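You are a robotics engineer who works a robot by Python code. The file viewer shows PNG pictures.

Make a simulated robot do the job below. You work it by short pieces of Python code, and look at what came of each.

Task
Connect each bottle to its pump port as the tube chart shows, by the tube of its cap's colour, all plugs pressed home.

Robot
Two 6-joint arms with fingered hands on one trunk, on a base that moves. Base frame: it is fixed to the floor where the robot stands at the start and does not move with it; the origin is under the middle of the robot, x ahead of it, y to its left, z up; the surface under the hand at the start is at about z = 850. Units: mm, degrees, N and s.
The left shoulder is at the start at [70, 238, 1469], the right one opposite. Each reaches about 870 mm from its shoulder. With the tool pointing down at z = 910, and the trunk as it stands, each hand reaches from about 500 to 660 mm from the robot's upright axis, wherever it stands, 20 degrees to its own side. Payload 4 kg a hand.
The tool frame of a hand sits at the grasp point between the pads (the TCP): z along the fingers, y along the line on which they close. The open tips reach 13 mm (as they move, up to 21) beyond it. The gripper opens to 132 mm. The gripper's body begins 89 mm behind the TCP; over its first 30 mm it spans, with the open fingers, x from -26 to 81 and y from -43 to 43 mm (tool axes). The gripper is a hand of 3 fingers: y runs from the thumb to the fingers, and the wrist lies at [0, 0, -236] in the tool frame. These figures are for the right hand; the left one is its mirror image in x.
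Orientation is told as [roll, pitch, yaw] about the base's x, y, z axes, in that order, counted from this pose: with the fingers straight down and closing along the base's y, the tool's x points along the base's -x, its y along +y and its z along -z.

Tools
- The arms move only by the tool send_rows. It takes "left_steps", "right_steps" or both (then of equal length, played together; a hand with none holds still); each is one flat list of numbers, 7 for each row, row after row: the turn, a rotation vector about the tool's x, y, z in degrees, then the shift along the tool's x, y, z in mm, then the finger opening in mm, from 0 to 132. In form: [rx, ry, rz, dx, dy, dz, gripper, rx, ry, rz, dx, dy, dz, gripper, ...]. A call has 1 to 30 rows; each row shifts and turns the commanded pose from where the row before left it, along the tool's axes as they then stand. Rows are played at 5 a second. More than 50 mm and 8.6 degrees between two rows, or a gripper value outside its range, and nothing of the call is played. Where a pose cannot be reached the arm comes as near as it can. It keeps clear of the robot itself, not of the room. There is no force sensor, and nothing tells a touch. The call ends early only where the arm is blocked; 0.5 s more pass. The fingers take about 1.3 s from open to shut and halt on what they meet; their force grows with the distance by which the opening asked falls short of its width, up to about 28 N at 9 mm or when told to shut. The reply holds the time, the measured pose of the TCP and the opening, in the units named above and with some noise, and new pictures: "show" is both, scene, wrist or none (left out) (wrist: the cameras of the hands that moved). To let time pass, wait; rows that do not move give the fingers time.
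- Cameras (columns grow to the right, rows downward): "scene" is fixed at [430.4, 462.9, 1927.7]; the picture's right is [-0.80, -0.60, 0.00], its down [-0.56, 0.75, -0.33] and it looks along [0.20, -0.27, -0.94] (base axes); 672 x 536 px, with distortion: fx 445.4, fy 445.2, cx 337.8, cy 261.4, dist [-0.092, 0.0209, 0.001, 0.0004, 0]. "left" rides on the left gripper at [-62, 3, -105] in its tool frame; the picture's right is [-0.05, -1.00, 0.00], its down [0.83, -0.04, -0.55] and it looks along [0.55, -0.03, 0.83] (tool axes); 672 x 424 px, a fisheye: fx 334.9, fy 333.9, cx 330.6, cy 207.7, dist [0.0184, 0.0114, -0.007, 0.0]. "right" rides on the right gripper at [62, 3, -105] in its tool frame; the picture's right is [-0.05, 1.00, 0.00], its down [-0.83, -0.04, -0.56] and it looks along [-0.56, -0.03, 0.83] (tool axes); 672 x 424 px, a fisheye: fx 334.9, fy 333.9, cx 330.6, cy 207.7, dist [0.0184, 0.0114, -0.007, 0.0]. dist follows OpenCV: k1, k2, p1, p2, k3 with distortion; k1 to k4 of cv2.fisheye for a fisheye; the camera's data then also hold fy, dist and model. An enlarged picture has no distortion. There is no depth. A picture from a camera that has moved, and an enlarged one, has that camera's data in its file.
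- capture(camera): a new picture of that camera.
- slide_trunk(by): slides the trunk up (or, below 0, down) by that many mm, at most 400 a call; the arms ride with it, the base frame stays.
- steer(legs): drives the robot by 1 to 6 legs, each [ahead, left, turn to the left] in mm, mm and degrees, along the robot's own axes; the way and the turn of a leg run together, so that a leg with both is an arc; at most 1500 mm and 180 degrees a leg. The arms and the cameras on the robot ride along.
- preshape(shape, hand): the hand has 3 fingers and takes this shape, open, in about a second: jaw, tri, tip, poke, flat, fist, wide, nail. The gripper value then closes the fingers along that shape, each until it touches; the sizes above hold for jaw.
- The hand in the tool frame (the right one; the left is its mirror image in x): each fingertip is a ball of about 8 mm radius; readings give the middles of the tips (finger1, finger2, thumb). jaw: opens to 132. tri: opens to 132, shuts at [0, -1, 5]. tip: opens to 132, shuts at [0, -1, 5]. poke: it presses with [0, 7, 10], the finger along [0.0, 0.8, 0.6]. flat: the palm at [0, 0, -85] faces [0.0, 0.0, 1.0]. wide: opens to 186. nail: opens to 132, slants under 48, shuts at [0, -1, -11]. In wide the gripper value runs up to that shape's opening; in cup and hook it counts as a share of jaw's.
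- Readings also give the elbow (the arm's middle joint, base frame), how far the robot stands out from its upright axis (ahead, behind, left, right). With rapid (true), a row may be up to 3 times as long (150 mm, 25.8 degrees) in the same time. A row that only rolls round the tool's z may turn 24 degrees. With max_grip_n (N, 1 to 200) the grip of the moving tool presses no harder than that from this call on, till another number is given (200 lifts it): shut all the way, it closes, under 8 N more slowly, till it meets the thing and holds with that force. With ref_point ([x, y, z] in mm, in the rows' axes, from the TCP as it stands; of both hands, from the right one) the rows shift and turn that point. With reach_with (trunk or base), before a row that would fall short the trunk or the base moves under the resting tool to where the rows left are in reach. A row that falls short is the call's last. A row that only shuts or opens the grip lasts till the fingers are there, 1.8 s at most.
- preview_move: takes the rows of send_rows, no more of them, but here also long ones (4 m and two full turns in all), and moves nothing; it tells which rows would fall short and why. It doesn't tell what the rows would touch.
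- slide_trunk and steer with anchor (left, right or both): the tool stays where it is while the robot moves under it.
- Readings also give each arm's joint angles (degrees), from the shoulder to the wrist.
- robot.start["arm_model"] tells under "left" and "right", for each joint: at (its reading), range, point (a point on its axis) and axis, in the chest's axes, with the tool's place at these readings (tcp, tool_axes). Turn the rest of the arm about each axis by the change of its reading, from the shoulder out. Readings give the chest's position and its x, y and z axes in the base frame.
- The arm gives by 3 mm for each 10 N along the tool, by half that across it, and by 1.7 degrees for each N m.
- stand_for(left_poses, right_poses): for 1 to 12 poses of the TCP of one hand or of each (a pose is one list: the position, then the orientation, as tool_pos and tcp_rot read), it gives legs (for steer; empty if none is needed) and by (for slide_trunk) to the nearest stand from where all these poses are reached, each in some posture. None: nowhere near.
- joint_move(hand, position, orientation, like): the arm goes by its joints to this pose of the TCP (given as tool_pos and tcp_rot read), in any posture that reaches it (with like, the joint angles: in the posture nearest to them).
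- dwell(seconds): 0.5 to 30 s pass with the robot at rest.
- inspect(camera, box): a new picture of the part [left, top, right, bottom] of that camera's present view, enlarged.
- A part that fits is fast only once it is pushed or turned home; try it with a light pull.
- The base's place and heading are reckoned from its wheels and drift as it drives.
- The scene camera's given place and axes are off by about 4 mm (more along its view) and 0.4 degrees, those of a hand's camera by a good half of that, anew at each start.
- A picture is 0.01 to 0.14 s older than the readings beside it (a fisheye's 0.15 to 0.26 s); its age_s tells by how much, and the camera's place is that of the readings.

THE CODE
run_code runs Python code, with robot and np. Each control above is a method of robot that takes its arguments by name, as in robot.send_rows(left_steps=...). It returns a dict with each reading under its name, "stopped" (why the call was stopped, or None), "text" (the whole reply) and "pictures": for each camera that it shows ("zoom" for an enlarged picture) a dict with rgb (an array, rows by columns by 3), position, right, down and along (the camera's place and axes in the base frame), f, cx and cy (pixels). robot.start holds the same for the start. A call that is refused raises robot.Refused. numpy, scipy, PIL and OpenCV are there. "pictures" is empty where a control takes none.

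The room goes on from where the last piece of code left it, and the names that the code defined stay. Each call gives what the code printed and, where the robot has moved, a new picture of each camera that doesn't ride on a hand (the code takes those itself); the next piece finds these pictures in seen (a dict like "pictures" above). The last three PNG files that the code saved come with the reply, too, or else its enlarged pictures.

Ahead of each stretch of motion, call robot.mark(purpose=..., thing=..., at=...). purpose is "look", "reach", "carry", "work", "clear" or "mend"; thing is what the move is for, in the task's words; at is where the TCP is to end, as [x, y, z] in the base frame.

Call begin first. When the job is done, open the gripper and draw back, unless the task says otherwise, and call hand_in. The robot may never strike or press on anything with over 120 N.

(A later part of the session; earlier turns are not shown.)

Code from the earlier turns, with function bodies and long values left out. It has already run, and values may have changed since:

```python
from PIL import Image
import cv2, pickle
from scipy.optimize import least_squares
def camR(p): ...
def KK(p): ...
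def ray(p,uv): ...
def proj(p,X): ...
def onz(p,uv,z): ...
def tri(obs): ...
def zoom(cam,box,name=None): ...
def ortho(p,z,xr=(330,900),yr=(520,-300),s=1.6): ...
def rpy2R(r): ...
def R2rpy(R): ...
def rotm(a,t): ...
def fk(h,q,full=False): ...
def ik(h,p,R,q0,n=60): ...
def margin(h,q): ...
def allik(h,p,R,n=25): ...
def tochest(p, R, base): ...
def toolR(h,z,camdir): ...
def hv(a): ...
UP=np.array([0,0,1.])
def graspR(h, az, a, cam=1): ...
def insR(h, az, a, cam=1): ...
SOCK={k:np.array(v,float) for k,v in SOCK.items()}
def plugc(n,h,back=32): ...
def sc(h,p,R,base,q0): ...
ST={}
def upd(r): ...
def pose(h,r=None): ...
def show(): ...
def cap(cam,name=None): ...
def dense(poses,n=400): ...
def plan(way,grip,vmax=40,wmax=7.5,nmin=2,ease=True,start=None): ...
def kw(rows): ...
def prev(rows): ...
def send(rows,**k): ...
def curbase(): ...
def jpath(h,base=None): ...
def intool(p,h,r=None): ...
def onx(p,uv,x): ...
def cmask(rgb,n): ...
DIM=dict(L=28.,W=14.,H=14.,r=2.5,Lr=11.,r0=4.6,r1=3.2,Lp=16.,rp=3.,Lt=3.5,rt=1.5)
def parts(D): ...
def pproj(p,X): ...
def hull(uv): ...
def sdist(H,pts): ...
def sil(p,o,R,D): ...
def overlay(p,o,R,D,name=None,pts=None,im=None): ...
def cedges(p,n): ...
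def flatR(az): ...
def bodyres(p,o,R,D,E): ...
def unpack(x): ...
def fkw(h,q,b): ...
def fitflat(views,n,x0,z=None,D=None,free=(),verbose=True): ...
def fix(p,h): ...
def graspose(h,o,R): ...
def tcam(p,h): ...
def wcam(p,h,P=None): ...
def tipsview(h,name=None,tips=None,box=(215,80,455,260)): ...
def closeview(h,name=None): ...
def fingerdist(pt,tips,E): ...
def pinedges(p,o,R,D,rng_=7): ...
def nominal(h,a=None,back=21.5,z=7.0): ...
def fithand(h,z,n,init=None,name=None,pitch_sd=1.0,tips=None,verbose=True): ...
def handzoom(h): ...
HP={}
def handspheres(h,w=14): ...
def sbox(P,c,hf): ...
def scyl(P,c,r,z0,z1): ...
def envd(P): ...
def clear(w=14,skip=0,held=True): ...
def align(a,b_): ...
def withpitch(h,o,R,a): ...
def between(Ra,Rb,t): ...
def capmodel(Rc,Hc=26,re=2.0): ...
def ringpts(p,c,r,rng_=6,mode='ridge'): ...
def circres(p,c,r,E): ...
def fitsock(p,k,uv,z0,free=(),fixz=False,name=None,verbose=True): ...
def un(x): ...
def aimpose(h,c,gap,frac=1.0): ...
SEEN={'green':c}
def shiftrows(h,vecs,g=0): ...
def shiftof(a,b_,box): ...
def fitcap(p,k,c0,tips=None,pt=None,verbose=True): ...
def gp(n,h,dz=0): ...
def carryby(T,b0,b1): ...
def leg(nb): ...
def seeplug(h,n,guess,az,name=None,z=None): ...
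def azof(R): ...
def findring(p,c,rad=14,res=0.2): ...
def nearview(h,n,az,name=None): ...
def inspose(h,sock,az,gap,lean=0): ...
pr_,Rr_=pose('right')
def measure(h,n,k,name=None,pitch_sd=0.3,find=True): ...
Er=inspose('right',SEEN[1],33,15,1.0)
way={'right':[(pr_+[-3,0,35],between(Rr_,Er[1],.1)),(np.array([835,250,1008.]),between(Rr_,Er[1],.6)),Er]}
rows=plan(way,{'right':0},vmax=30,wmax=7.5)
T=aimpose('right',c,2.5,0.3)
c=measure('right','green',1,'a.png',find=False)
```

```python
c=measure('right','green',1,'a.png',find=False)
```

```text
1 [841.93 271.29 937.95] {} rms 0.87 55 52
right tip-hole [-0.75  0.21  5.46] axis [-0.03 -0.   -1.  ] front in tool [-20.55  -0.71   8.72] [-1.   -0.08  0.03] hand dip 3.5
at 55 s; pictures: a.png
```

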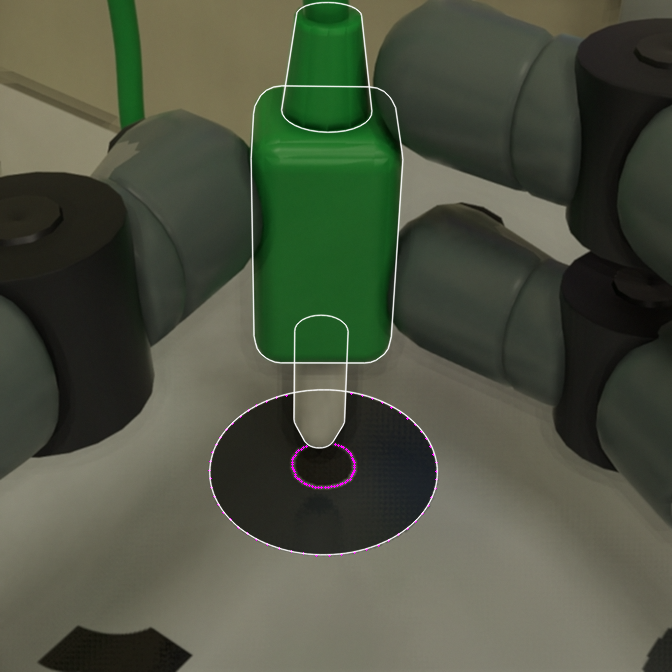

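```python
upd(robot.dwell(seconds=0.5)); c=measure('right','green',1,'a.png',find=True)
def settle(rows,n=1): return {h:np.vstack([r]+[np.r_[np.zeros(6),r[-1,6]]]*n) for h,r in rows.items()}
```

```text
1 [841.93 271.03 939.55] {} rms 0.83 55 47
right tip-hole [-1.08  0.43  3.34] axis [-0.04 -0.   -1.  ] front in tool [-20.56  -0.71   8.74] [-1.   -0.08  0.03] hand dip 3.6
at 55 s; pictures: scene, a.png
```

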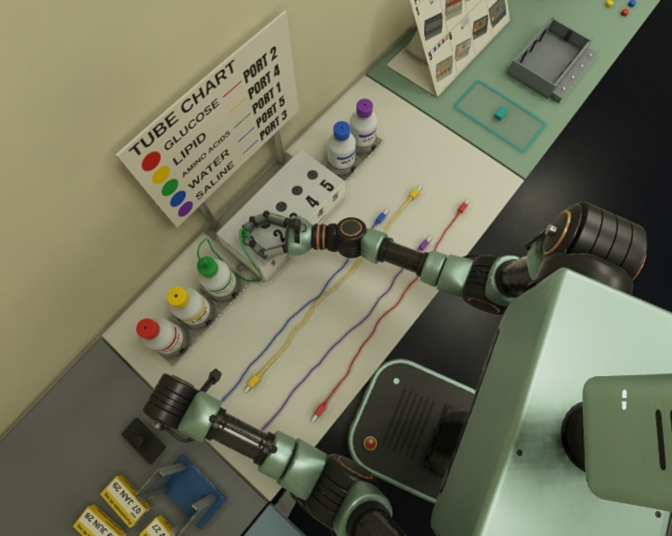

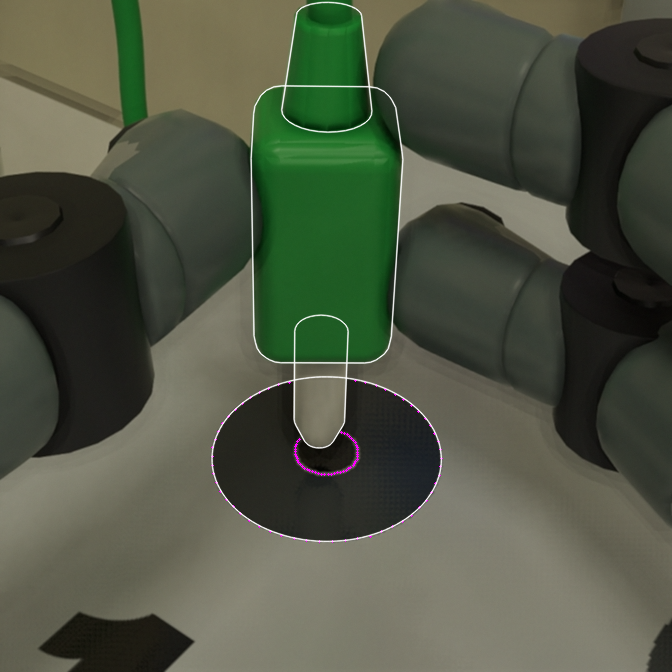

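```python
robot.mark(purpose='work',thing='press the green plug home in port 1',at=[836,268,960])
z0=pose('right')[0][2]
r=send(settle({'right':shiftrows('right',[[1.0,-.4,-2],[0,0,-5],[0,0,-5]])})); show()
def gapview(h,n,k,name=None):
    z=zoom(h,[245,135,417,307]); P,Rt=pose(h); w=wcam(z,h)
    if name: Image.fromarray(z['rgb']).save(name)
    return z,w
z,w=gapview('right','green',1,'a.png')
o,R=fithand('right',handzoom('right'),'green',HP['right'],'b.png',pitch_sd=0.3)
c=fitsock(w,1,pproj(w,SEEN[1][None])[0],SEEN[1][2]); P,Rt=pose('right'); print('front-hole',P+Rt@o-c)
```

```text
left [665.9, 623.8, 939.3] [0.3, 4.2, -92.3] w 36.8 q [24.5, -8.7, 0.0, 80.5, -12.3, -103.7, -13.6] [[-11.9, 25.5, 5.5], [11.3, 25.6, 5.2], [0.4, -27.0, 3.8]]
right [834.9, 265.7, 968.8] [46.0, 85.1, -100.8] w 14.2 q [3.2, 5.2, 0.0, 74.4, 115.2, -24.3, -26.6] [[11.9, 15.3, 4.8], [-11.6, 14.6, 5.0], [0.7, -13.2, 3.2]]
t 56.5 base [168.9, 324.5, 11.9] chest [172.2, 323.5, 1397.9]
right front [-20.08  -0.75   8.87] axis [-1.   -0.08  0.03] tip [-36.17  -2.02   9.38] d(roll,pitch,yaw) [-0.48  0.   -0.09] rms 1.13 282 47
1 [840.77 269.23 938.46] {} rms 0.77 48 41
front-hole [0.82 0.24 9.76]
at 56 s; pictures: scene, a.png, b.png
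```

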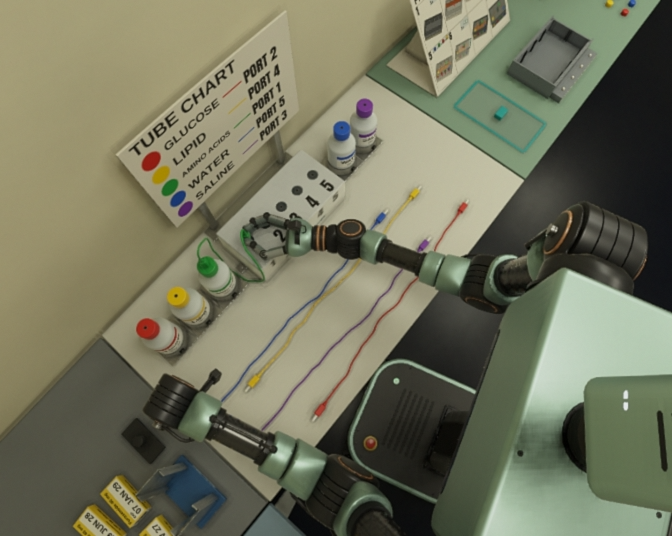

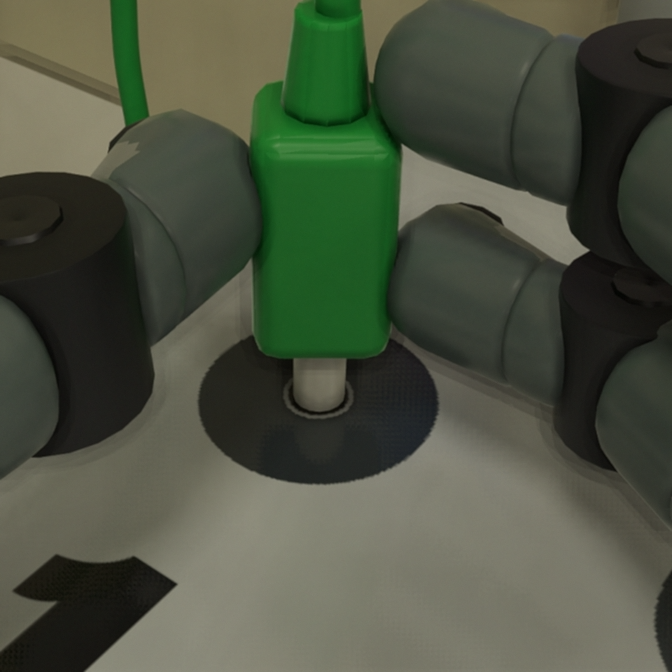

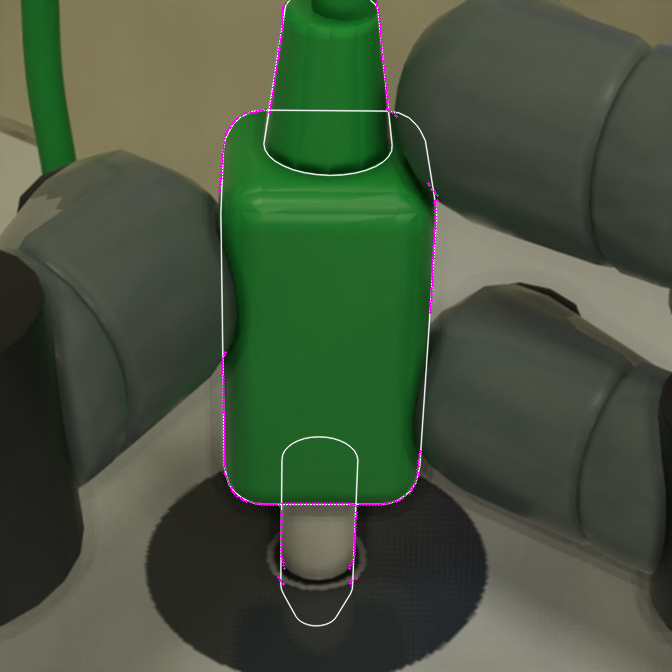

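```python
r=send(settle({'right':shiftrows('right',[[0,0,-3],[0,0,-4],[0,0,-4],[0,0,-3]])}),max_grip_n=18); show()
def gap(h,n,k,name=None):
    z=zoom(h,[245,135,417,307]); P,Rt=pose(h); w=wcam(z,h)
    o,R=fithand(h,handzoom(h),n,HP[h],pitch_sd=0.1,verbose=False); F=P+Rt@o
    # the socket lies on the plug's axis: one unknown, the gap
    best=None; Rw=Rt@R
    c=F+Rw[:,0]*1.0
    for thr in (3,1.5,0.8):
        px=w['f']/140; E=ringpts(w,c,14,thr*px,'edge'); E=E[(sdist(sil(w,F,Rw,DIM)[0],E)>8)&(fingerdist(tcam(z,h),ST[h+'_fingertips'],E)>4)]
        s=least_squares(lambda x: np.r_[circres(w,F+x,14,E),3*x[:2]],c-F,loss='cauchy'); c=F+s.x
    print(h,'gap',F-c,'front in tool',o,len(E))
    if name:
        im=z['rgb'].copy()
        for u in E: cv2.circle(im,(int(round(u[0])),int(round(u[1]))),1,(255,0,255),-1)
        Image.fromarray(im).save(name)
    return z
z=gap('right','green',1,'a.png')
```

```text
left [665.1, 623.0, 939.6] [0.3, 4.2, -92.3] w 36.8 q [24.6, -8.6, 0.0, 80.2, -12.3, -103.6, -13.5] [[-11.9, 25.5, 5.5], [11.3, 25.6, 5.2], [0.4, -27.0, 3.8]]
right [834.9, 265.6, 959.9] [53.3, 85.2, -93.5] w 12.6 q [4.4, 5.0, 0.0, 70.5, 121.2, -25.9, -33.4] [[12.2, 13.2, 4.7], [-12.4, 13.9, 4.7], [-0.4, -12.1, 3.1]]
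t 57.6 base [168.9, 324.5, 11.9] chest [168.7, 323.9, 1398.5]
right gap [ 0.84 -0.09  4.13] front in tool [-19.69  -0.53   7.74] 38
at 58 s; pictures: scene, a.png
```

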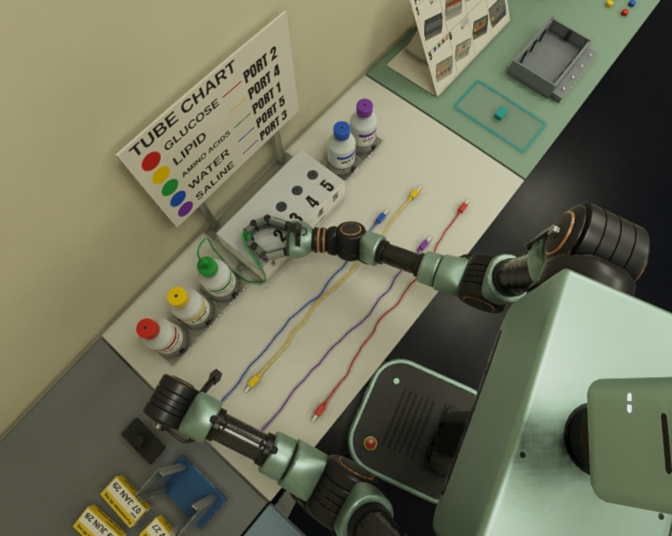

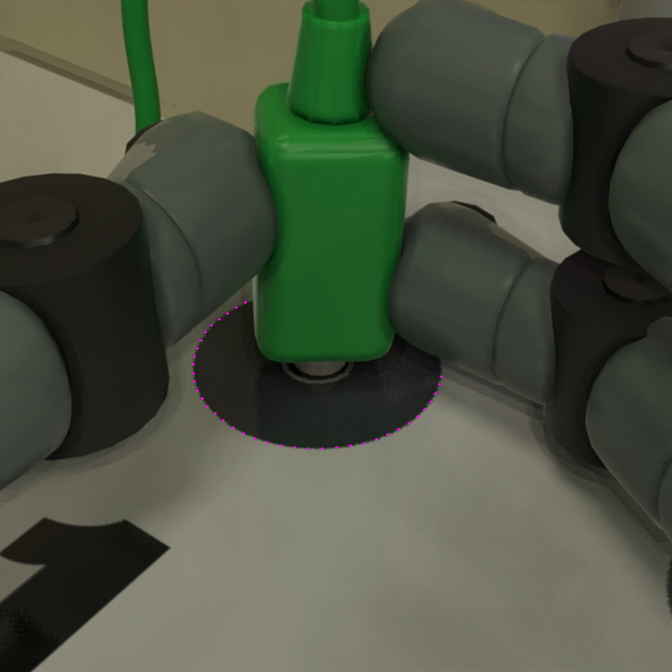

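```python
print('dip',np.degrees(np.arcsin(-pose('right')[1][2,2])))
def diprow(h,deg):  # turn about the closing axis that raises the wrist
    P,R=pose(h); return deg*np.sign((np.cross([0,1,0],[0,0,1])@R.T)[2]*-1)
rows=shiftrows('right',[[0,0,-3],[0,0,-3]]); rows[:,1]=diprow('right',0.5); print(rows)
r=send(settle({'right':rows})); show(); print('dip',np.degrees(np.arcsin(-pose('right')[1][2,2])))
z=gap('right','green',1,'a.png')
```

```text
dip 2.8664419718112297
[[ 0.   -0.5   0.   -2.99 -0.2   0.15  0.  ]
 [ 0.   -0.5   0.   -2.99 -0.2   0.15  0.  ]]
left [664.1, 623.3, 940.1] [0.3, 4.1, -92.3] w 36.8 q [24.7, -8.6, 0.0, 80.0, -12.2, -103.5, -13.5] [[-11.9, 25.5, 5.5], [11.3, 25.6, 5.2], [0.4, -27.0, 3.8]]
right [835.2, 268.4, 959.4] [47.9, 85.0, -98.9] w 12.6 q [4.6, 4.9, 0.0, 70.5, 119.6, -25.5, -32.0] [[12.2, 13.2, 4.7], [-12.4, 13.9, 4.7], [-0.4, -12.1, 3.1]]
t 58.3 base [168.9, 324.5, 11.9] chest [167.9, 323.3, 1398.2]
dip 3.3497880683333716
right gap [ 0.5   0.13 -0.15] front in tool [-19.64  -0.74   8.22] 26
at 58 s; pictures: scene, a.png
```

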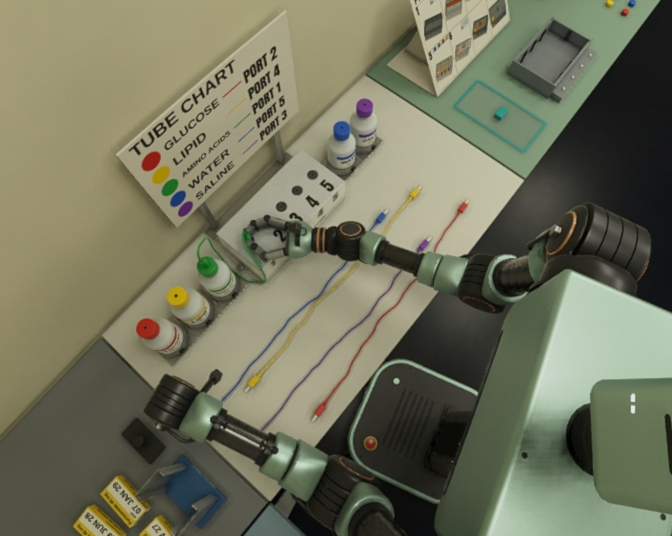

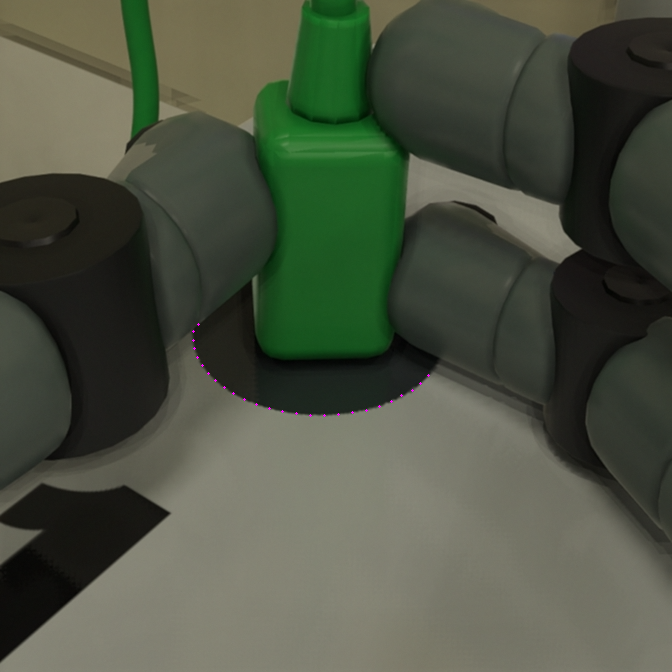

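```python
r=send(settle({'right':shiftrows('right',[[0,0,7],[0,0,6.5]])},2)); show()
z=gap('right','green',1,'a.png')
```

```text
left [666.5, 624.8, 938.0] [0.3, 4.1, -92.2] w 36.8 q [24.5, -8.7, 0.0, 80.6, -12.3, -103.8, -13.6] [[-11.9, 25.5, 5.5], [11.3, 25.6, 5.2], [0.4, -27.0, 3.8]]
right [835.6, 266.8, 961.1] [38.1, 84.3, -108.7] w 12.4 q [3.4, 5.1, 0.0, 73.3, 114.6, -24.2, -26.5] [[11.7, 13.1, 3.2], [-12.4, 13.9, 4.7], [-0.4, -12.1, 3.1]]
t 59.2 base [169.0, 324.5, 11.9] chest [171.6, 322.8, 1397.8]
right gap [ 0.39  0.11 -0.15] front in tool [-20.6   -0.82   8.82] 29
at 59 s; pictures: scene, a.png
```

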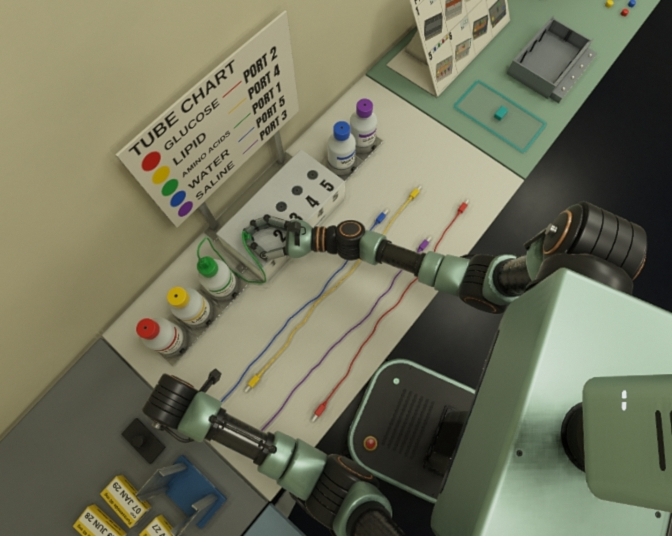

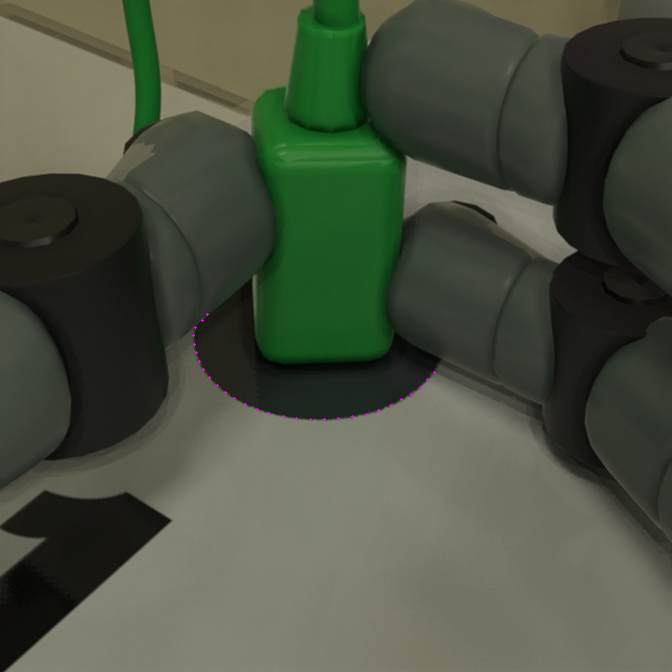

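```python
def gap(h,n,k,name=None):
    z=zoom(h,[245,135,417,307]); P,Rt=pose(h); w=wcam(z,h)
    o,R=fithand(h,handzoom(h),n,HP[h],pitch_sd=0.1,verbose=False); F=P+Rt@o; Rw=Rt@R; c=F+Rw[:,0]*1.0
    for thr in (3,1.5,0.8):
        px=w['f']/140; E=ringpts(w,c,14,thr*px,'edge'); E=E[(sdist(sil(w,F,Rw,DIM)[0],E)>8)&(fingerdist(tcam(z,h),ST[h+'_fingertips'],E)>4)]
        s=least_squares(lambda x: np.r_[circres(w,F+x,14,E),3*x[:2]],c-F,loss='cauchy'); c=F+s.x
    print(h,'gap',F-c,'front in tool',o,len(E))
    if name: Image.fromarray(z['rgb']).save(name)
    return (F-c)[2]
r=send(settle({'right':shiftrows('right',[[0,0,2.5]])},1)); show()
g=gap('right','green',1,'a.png')
DONE=['green',1]
pr_,Rr_=pose('right'); Tr=gp('blue','right',58)
way={'right':[(pr_-Rr_[:,2]*50+[0,0,12],Rr_),(np.array([700,120,1000.]),between(Rr_,Tr[1],.55)),Tr]}
rows=plan(way,{'right':34},vmax=35,wmax=8); rows={'right':np.vstack([[0,0,0,0,0,0,34],rows['right']])}
prev(rows); clear(34,held=False,skip=1); print(jpath('right')[::3])
```

```text
left [666.9, 624.5, 937.8] [0.2, 4.1, -92.2] w 36.8 q [24.4, -8.7, 0.0, 80.7, -12.3, -103.8, -13.6] [[-11.9, 25.5, 5.5], [11.3, 25.6, 5.2], [0.4, -27.0, 3.8]]
right [835.6, 266.1, 961.7] [37.0, 84.3, -109.7] w 12.2 q [3.3, 5.1, 0.0, 73.8, 113.6, -23.9, -25.5] [[11.7, 13.1, 3.2], [-12.4, 13.9, 4.7], [-0.4, -12.1, 3.1]]
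t 59.8 base [168.9, 324.5, 11.9] chest [173.1, 322.9, 1398.1]
right gap [ 0.55  0.07 -0.13] front in tool [-21.03  -1.1    8.97] 29
21 rows: every row is in reach
right fingertips at the last pose, as now bent (base frame): [[654.0, 14.0, 919.0], [653.0, -10.0, 919.0], [628.0, 3.0, 920.0]]
right {'pump': (7, 1), 'plug 1': (8, 1)}
[[  3.   5.  73. 114. -24. -26.   0.]
 [ -9.  11.  90. 109. -22. -15.   0.]
 [-19.  25. 106.  78. -22.  24.   0.]
 [-19.  42. 115.  59. -38.  50.   0.]
 [-11.  47. 115.  57. -63.  49.   0.]
 [ -6.  43. 112.  50. -83.  39.   0.]
 [ -4.  38. 107.  39. -96.  28.   0.]]
at 60 s; pictures: scene, a.png
```

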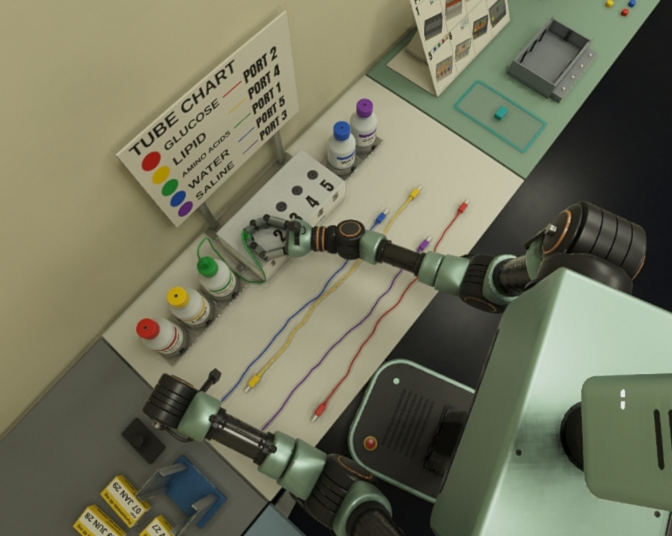

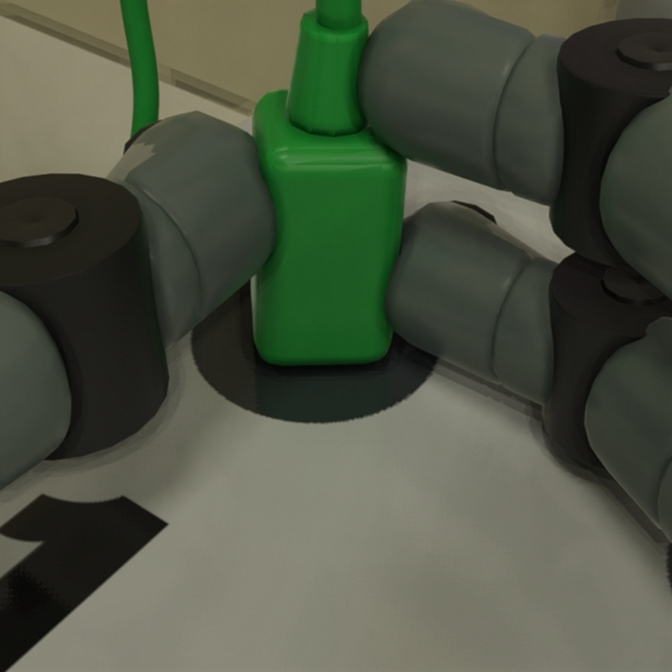

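```python
robot.mark(purpose='clear',thing='green plug in port 1',at=[793,238,974])
r=send({'right':rows['right'][:5]})
robot.mark(purpose='reach',thing='blue tube plugs',at=list(gp('blue','right')[0].round()))
r=send(settle({'right':rows['right'][5:]})); show()
A_=4; ZTCP=864.3; BACK=21.3
PO={}
for h,nm in(('left','a.png'),('right','b.png')):
    p,az=plugc('blue',h,16); PO[h]=seeplug(h,'blue',np.r_[p[:2],857.5],az,nm)
zoom('scene',[170,200,300,330],'c.png');
```

```text
left [666.4, 624.3, 938.6] [0.3, 4.1, -92.2] w 36.8 q [24.5, -8.7, 0.0, 80.5, -12.3, -103.7, -13.6] [[-11.9, 25.5, 5.5], [11.3, 25.6, 5.2], [0.4, -27.0, 3.8]]
right [638.7, 2.6, 924.4] [0.3, -3.8, -92.9] w 34.3 q [-3.9, 35.9, 0.0, 105.5, 32.7, -99.7, 23.2] [[12.8, 25.2, 5.0], [-12.0, 24.8, 5.7], [-0.3, -26.7, 4.5]]
t 66.5 base [168.9, 324.5, 11.9] chest [172.1, 323.2, 1398.3]
blue front [671.58 645.05 856.33] az 87.13 rms 0.57 [289] {}
  in tool [14.99  3.94 83.58] [1.   0.01 0.07]
blue front [635.78 -16.6  857.33] az -93.14 rms 0.69 [307] {}
  in tool [-14.83  -2.3   68.2 ] [-1.   -0.01  0.07]
at 66 s; pictures: scene, a.png, b.png, c.png
```

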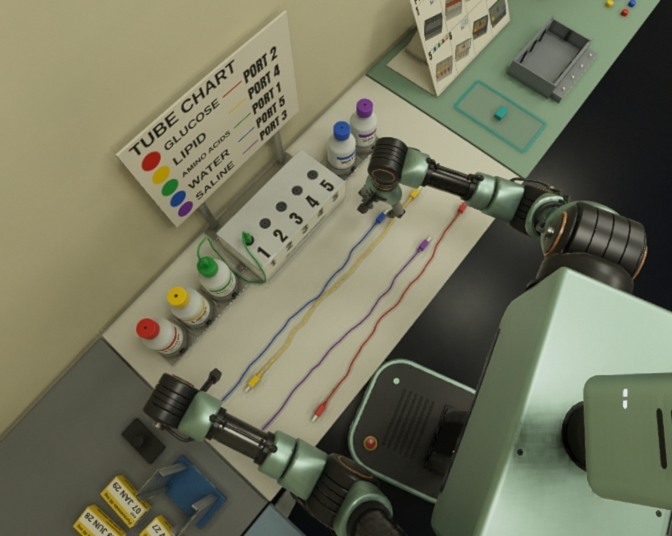

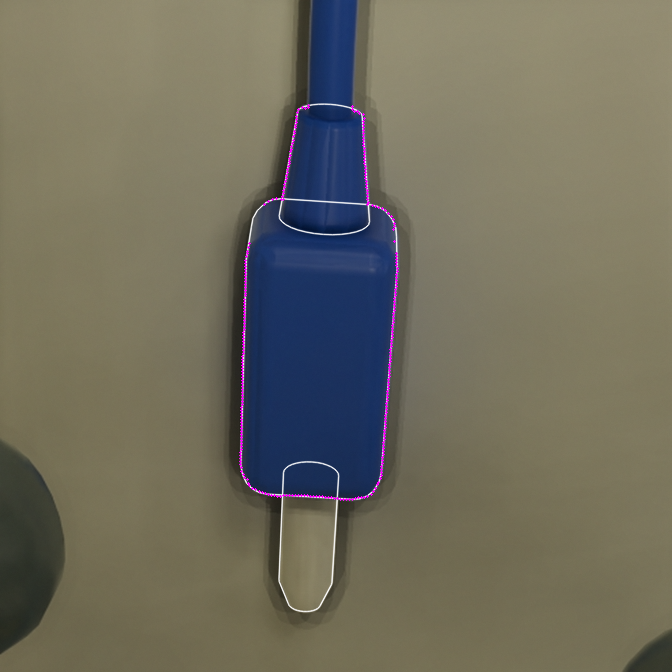

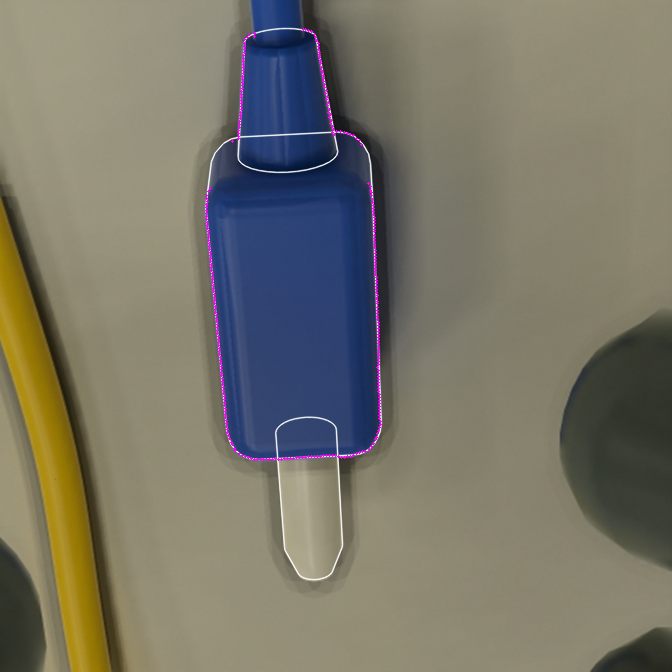

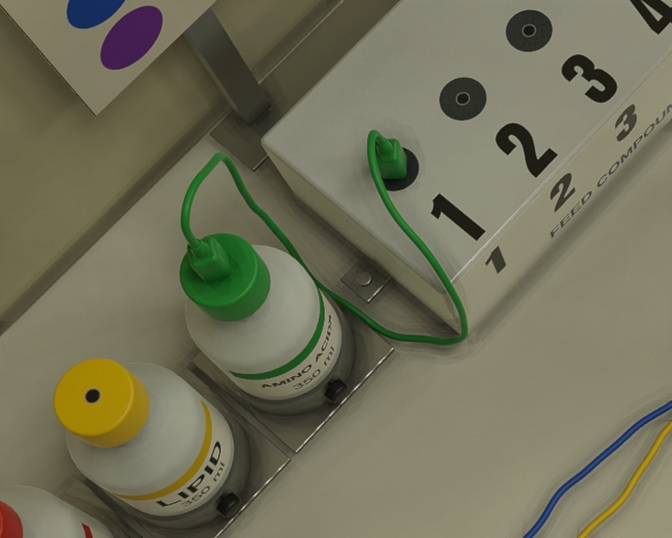

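```python
GT={'left':np.array([21.2,-0.3,9.6]),'right':np.array([-20.9,-0.3,10.6])}
def graspose2(h,o,R,up=0):
    Rg=graspR(h,azof(R),A_,-1); return o-Rg@GT[h]+UP*up,Rg
G={h:graspose2(h,*PO[h],2.0) for h in PO}; print({h:G[h][0] for h in G})
r=send(settle(plan({h:[G[h]] for h in G},{'left':(30,24),'right':(28,23)},vmax=22))); show()
for h,nm in(('left','a.png'),('right','b.png')): PO[h]=nearview(h,'blue',azof(PO[h][1]),nm)
```

```text
{'left': array([670.79, 623.24, 866.42]), 'right': array([637.26,   4.94, 868.44])}
left [670.2, 622.4, 866.1] [0.1, 4.2, -92.8] w 24.0 q [24.5, -7.7, 0.0, 67.4, -11.1, -91.0, -11.7] [[-11.9, 20.3, 4.9], [12.0, 19.8, 5.1], [0.8, -20.8, 4.1]]
right [639.3, 5.8, 867.6] [0.1, -4.3, -92.9] w 22.5 q [-4.0, 29.2, 0.0, 97.3, 25.0, -93.6, 18.1] [[11.6, 19.6, 4.7], [-11.8, 18.7, 5.6], [-0.3, -20.0, 3.3]]
t 68.0 base [168.9, 324.5, 11.9] chest [172.0, 323.3, 1398.3]
blue front [670.99 644.73 856.15] az 87.28 rms 0.88 [315] {}
  in tool [21.56 -0.33 11.55] [ 1.   -0.    0.07]
blue front [636.96 -15.65 856.69] az -93.06 rms 0.93 [316] {}
  in tool [-20.66  -1.28  12.49] [-1.   -0.    0.07]
at 68 s; pictures: scene, a.png, b.png
```

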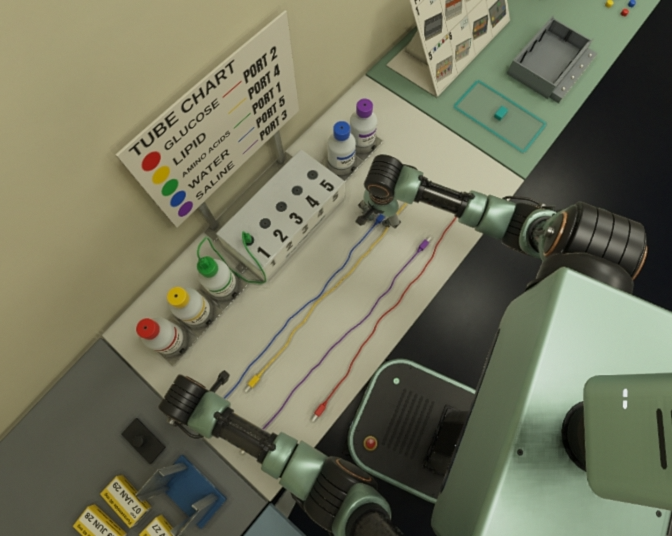

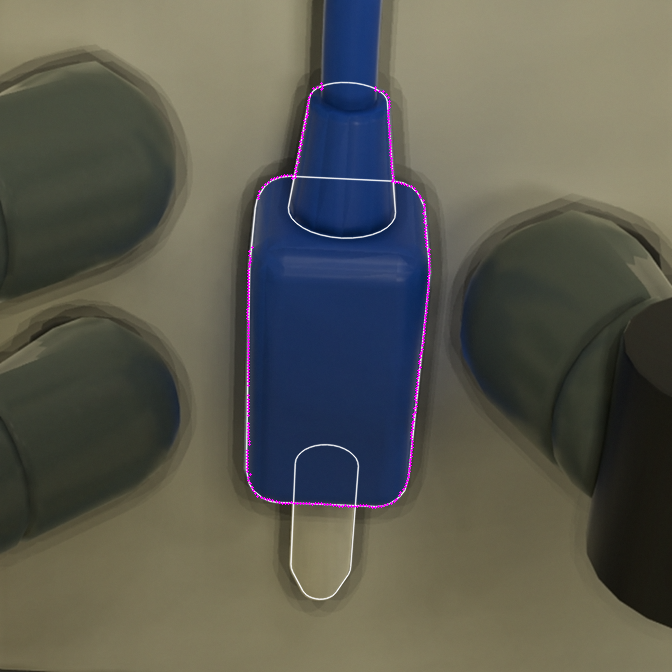

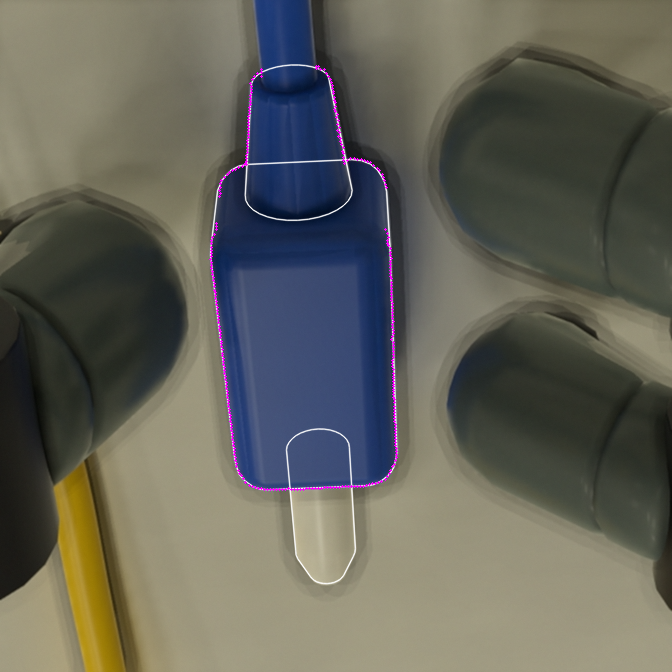

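```python
GT={'left':np.array([20.8,1.0,9.6]),'right':np.array([-20.7,0.1,10.6])}
def closerows():
    rows={}
    for h in PO:
        P,Rt=pose(h); d=Rt.T@(PO[h][0]-P)-GT[h]; w=ST[h+'_gripper_width']; rows[h]=np.array([np.r_[0,0,0,d,round(w-4)],np.zeros(7),np.zeros(7)])
    return rows
rows=closerows(); print(rows)
r=send(rows,max_grip_n=7); show()
for h,nm in(('left','a.png'),('right','b.png')): HP[h]=fithand(h,handzoom(h),'blue',nominal(h,4,21,8),nm,pitch_sd=0.3)
```

```text
{'left': array([[ 0.  ,  0.  ,  0.  ,  0.76, -1.33,  1.95, 20.  ],
       [ 0.  ,  0.  ,  0.  ,  0.  ,  0.  ,  0.  ,  0.  ],
       [ 0.  ,  0.  ,  0.  ,  0.  ,  0.  ,  0.  ,  0.  ]]), 'right': array([[ 0.  ,  0.  ,  0.  ,  0.04, -1.38,  1.89, 18.  ],
       [ 0.  ,  0.  ,  0.  ,  0.  ,  0.  ,  0.  ,  0.  ],
       [ 0.  ,  0.  ,  0.  ,  0.  ,  0.  ,  0.  ,  0.  ]])}
left [669.8, 624.1, 864.3] [0.1, 4.2, -92.8] w 10.4 q [24.4, -7.5, 0.0, 67.3, -10.9, -90.8, -11.8] [[-12.2, 14.0, 4.7], [11.6, 13.8, 5.5], [-0.5, -14.3, 4.0]]
right [637.4, 5.1, 865.0] [0.1, -4.3, -92.9] w 12.1 q [-4.3, 29.2, 0.0, 97.4, 25.0, -93.2, 18.1] [[11.9, 12.9, 4.4], [-12.3, 13.2, 5.8], [-0.8, -13.0, 2.7]]
t 69.5 base [168.9, 324.5, 11.9] chest [171.9, 323.2, 1398.3]
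left front [20.11  0.47  9.13] axis [ 1.   -0.06  0.07] tip [36.2  -0.49 10.24] d(roll,pitch,yaw) [ 1.49  0.07 -3.38] rms 1.09 246 81
right front [-20.71  -1.12  10.07] axis [-0.99 -0.08  0.06] tip [-36.79  -2.37  10.97] d(roll,pitch,yaw) [-1.15 -0.8  -4.44] rms 0.87 191 83
at 69 s; pictures: scene, a.png, b.png
```

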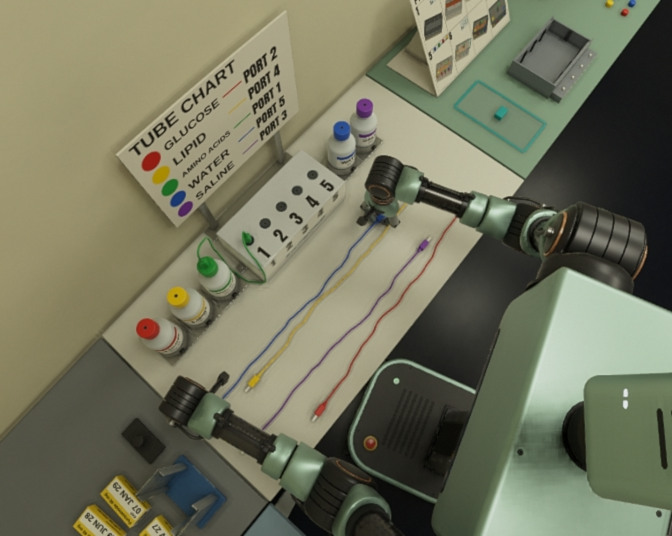

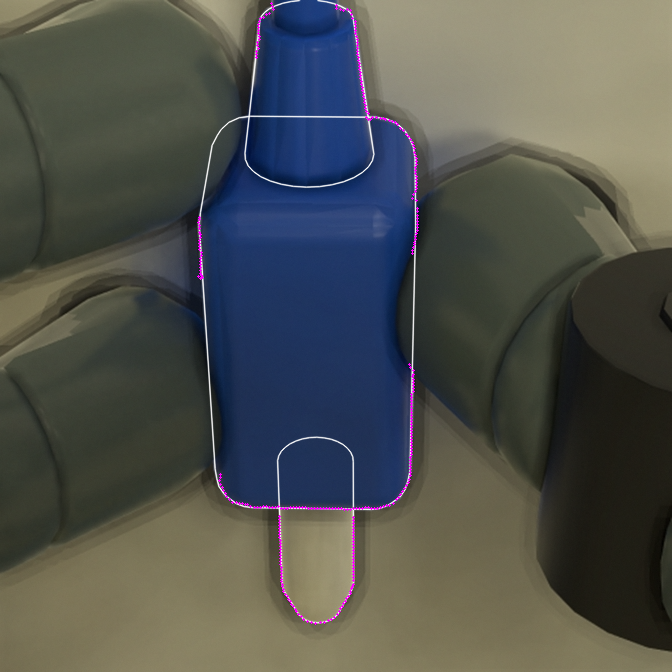

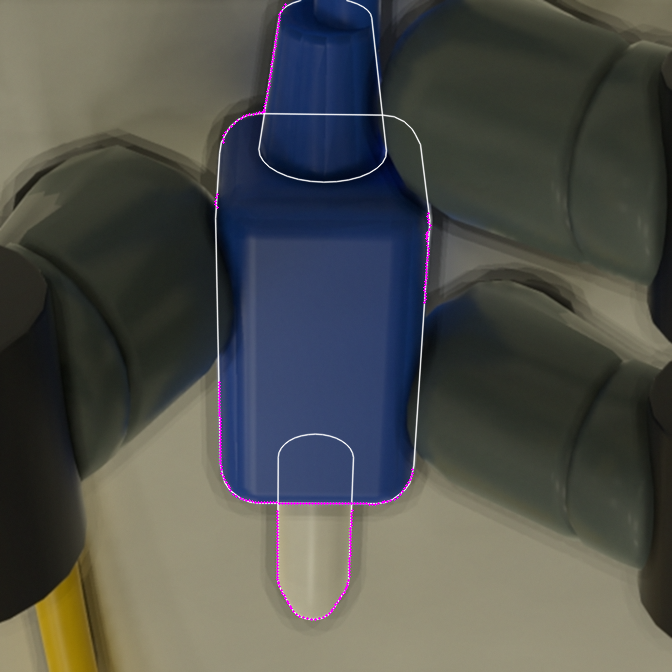

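```python
NB=(130,-25,0); cb=curbase(); nb4=NB+(cb[3],)
El=inspose('left',SOCK[5],-36,18,1.0); Er=inspose('right',SOCK['blue'],30,18)
(pl_,Rl_),(pr_,Rr_)=pose('left'),pose('right')
Elc=carryby(El,NB,cb); Erc=carryby(Er,NB,cb)
Ml=(carryby((np.array([680,170,1040.]),np.eye(3)),NB,cb)[0],between(Rl_,Elc[1],.6)); Mr=(carryby((np.array([680,-210,1075.]),np.eye(3)),NB,cb)[0],between(Rr_,Erc[1],.6))
print(Ml[0],Mr[0])
way={'left':[(pl_+[0,-10,55],between(Rl_,Ml[1],.12)),Ml],'right':[(pr_+[4,20,55],between(Rr_,Mr[1],.12)),Mr]}
rows=plan(way,{'left':0,'right':0},vmax=32,wmax=6.5); prev(rows); clear(skip=2); J=np.c_[jpath('left'),jpath('right')]; print(J[::2])
for h,E in(('left',El),('right',Er)): print(h,sc(h,E[0]-UP*40,E[1],nb4,np.array([15,0,0,77,90,-32,3.]))[1])
```

```text
[ 666.87  628.72 1040.  ] [ 745.23  256.89 1075.  ]
14 rows: every row is in reach
left fingertips at the last pose, as now bent (base frame): [[683.0, 628.0, 1050.0], [678.0, 643.0, 1033.0], [659.0, 620.0, 1034.0]]
right fingertips at the last pose, as now bent (base frame): [[761.0, 260.0, 1085.0], [757.0, 245.0, 1066.0], [736.0, 264.0, 1071.0]]
left {'table': (33, 2)}
right {'table': (34, 2)}
hands apart 343
[[  25.   -8.   66.  -11.  -90.  -12.    0.   -5.   29.   97.   25.  -93.   18.    0.]
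 [  23.   -7.   75.   -7.  -96.  -11.    0.   -6.   34.  103.   32.  -94.   23.    0.]
 [  22.   -5.   86.    1. -102.   -6.    0.   -7.   41.  111.   44.  -92.   33.    0.]
 [  20.   -1.   94.   13. -104.    2.    0.   -6.   45.  116.   52.  -87.   41.    0.]
 [  17.    5.  100.   28. -100.   11.    0.   -4.   43.  119.   54.  -83.   46.    0.]
 [  13.   13.  104.   41.  -91.   19.    0.   -1.   35.  119.   52.  -79.   49.    0.]
 [   8.   20.  106.   53.  -79.   24.    0.    2.   24.  118.   47.  -76.   49.    0.]
 [   5.   23.  106.   59.  -71.   26.    0.    3.   17.  117.   44.  -73.   48.    0.]]
left [ 22.04  -3.86   0.    47.05 107.85 -35.69 -32.56]
right [ 12.65  -7.93   0.    72.94  83.14 -27.31  -7.19]
at 69 s; pictures: scene
```

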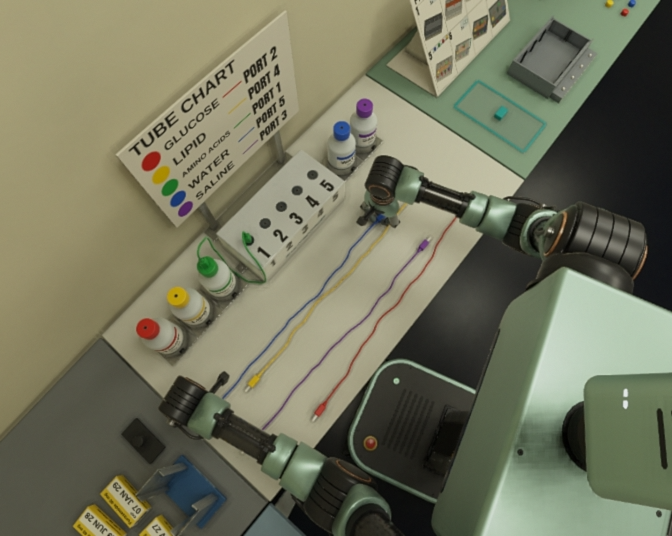

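```python
El=inspose('left',SOCK[5],-35,18,1.0); Er=inspose('right',SOCK['blue'],34,18)
Elc=carryby(El,NB,cb); Erc=carryby(Er,NB,cb)
Ml=(carryby((np.array([665,150,1045.]),np.eye(3)),NB,cb)[0],between(Rl_,Elc[1],.55)); Mr=(carryby((np.array([645,-250,1065.]),np.eye(3)),NB,cb)[0],between(Rr_,Erc[1],.5))
way={'left':[(pl_+[0,-10,55],between(Rl_,Ml[1],.12)),Ml],'right':[(pr_+[4,20,55],between(Rr_,Mr[1],.12)),Mr]}
rows=plan(way,{'left':0,'right':0},vmax=32,wmax=6.5); pv=prev(rows); clear(skip=2)
assert 'every row' in pv['text']
robot.mark(purpose='carry',thing='blue tube to port 5 and the water bottle',at=list(El[0].round()))
r=send(rows,max_grip_n=8); show()
zoom('scene',[150,130,450,430],'a.png')
for h,nm in(('left','b.png'),('right','c.png')): fithand(h,handzoom(h),'blue',HP[h],nm,pitch_sd=0.3)
```

```text
13 rows: every row is in reach
left fingertips at the last pose, as now bent (base frame): [[673.0, 604.0, 1055.0], [667.0, 621.0, 1038.0], [648.0, 598.0, 1039.0]]
right fingertips at the last pose, as now bent (base frame): [[735.0, 216.0, 1073.0], [731.0, 199.0, 1057.0], [709.0, 217.0, 1061.0]]
left {'table': (34, 2)}
right {'table': (35, 2)}
hands apart 366
left [656.0, 606.7, 1046.1] [22.2, -42.5, -70.4] w 10.4 q [5.2, 18.6, 0.0, 111.2, 51.5, -79.1, 28.1] [[-12.2, 14.0, 4.7], [11.9, 12.4, 5.4], [-0.5, -14.3, 4.0]]
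right [719.8, 209.5, 1065.7] [14.2, 39.9, -103.3] w 9.8 q [2.6, 28.5, 0.0, 118.9, 51.2, -79.7, 48.4] [[13.0, 11.9, 6.2], [-12.3, 13.2, 5.8], [1.1, -12.6, 2.5]]
t 72.7 base [168.9, 324.5, 11.9] chest [171.8, 323.7, 1399.2]
left front [20.33 -0.08  8.35] axis [ 0.99 -0.09  0.04] tip [36.4  -1.57  9.02] d(roll,pitch,yaw) [-0.67  1.48 -1.92] rms 1.61 230 43
right front [-21.14  -1.21   8.73] axis [-0.99 -0.13 -0.01] tip [-37.16  -3.25   8.64] d(roll,pitch,yaw) [-3.22 -3.43 -2.9 ] rms 2.91 184 86
at 73 s; pictures: scene, a.png, b.png, c.png
```

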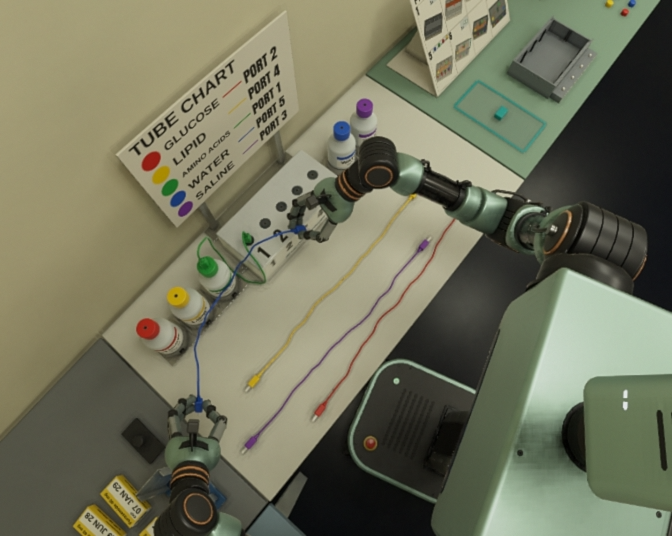

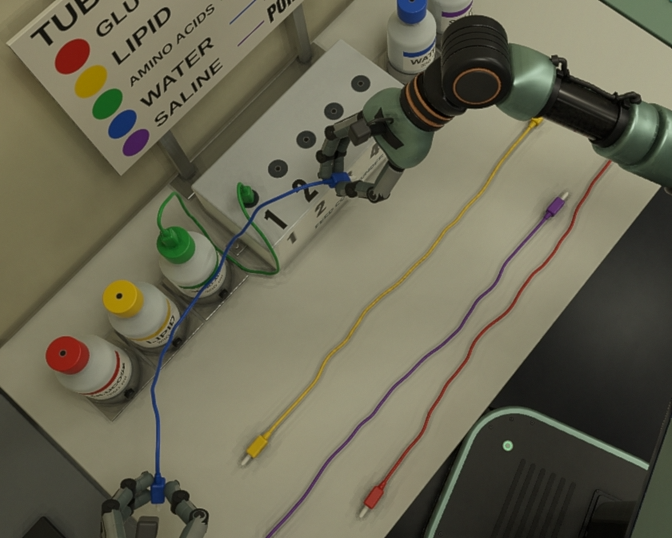

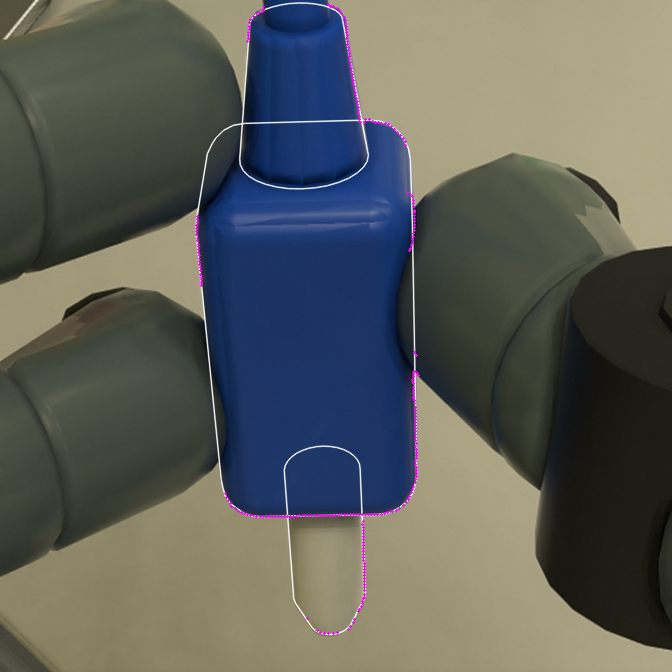

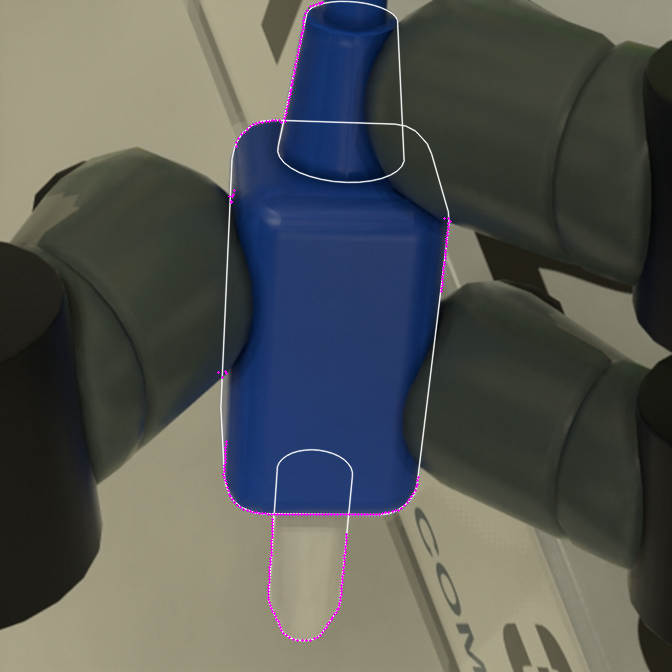

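```python
def leg(nb):
    cb=curbase(); t=nb[2]-cb[2]; d=flatR(-cb[2]-t/2)@np.array([nb[0]-cb[0],nb[1]-cb[1],0]); return [round(float(d[0]),1),round(float(d[1]),1),round(float(t),1)]
print(leg(NB)); r=upd(robot.steer(legs=[leg(NB)])); show()
for h,nm in(('left','b.png'),('right','c.png')): HP[h]=fithand(h,handzoom(h),'blue',HP[h],None,pitch_sd=0.3)
pl,_=cap('left','a.png'); pr,_=cap('right','b.png')
print(proj(wcam(pl,'left'),[SOCK[k] for k in(3,4,5,'blue')]),proj(wcam(pr,'right'),[SOCK[k] for k in(5,'blue','purple')]))
```

```text
[-74.9, -343.6, -11.9]
left [666.3, 149.8, 1046.6] [22.3, -42.4, -82.4] w 10.5 q [5.3, 18.6, 0.0, 111.2, 51.4, -79.2, 28.1] [[-12.2, 14.0, 4.7], [11.9, 12.4, 5.4], [-0.5, -14.3, 4.0]]
right [645.0, -251.8, 1064.7] [14.2, 40.0, -115.3] w 9.8 q [2.6, 28.5, 0.0, 118.9, 51.3, -79.7, 48.4] [[13.0, 11.9, 6.2], [-12.3, 13.2, 5.8], [1.1, -12.6, 2.5]]
t 75.6 base [130.5, -22.8, -0.2] chest [133.7, -27.6, 1398.5]
left front [20.58 -0.06  8.56] axis [ 0.99 -0.09  0.03] tip [36.66 -1.54  8.97] d(roll,pitch,yaw) [-0.78  2.42 -1.95] rms 2.12 224 88
right front [-20.98  -0.91   8.47] axis [-0.99 -0.12  0.01] tip [-37.02  -2.81   8.59] d(roll,pitch,yaw) [-0.27 -2.71 -2.39] rms 2.82 216 2
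[[187.96 151.58]
 [220.51  94.69]
 [253.71  43.06]
 [289.37 -94.74]] [[293.36 -81.84]
 [370.87 -82.23]
 [441.85 -12.82]]
at 76 s; pictures: scene, a.png, b.png
```

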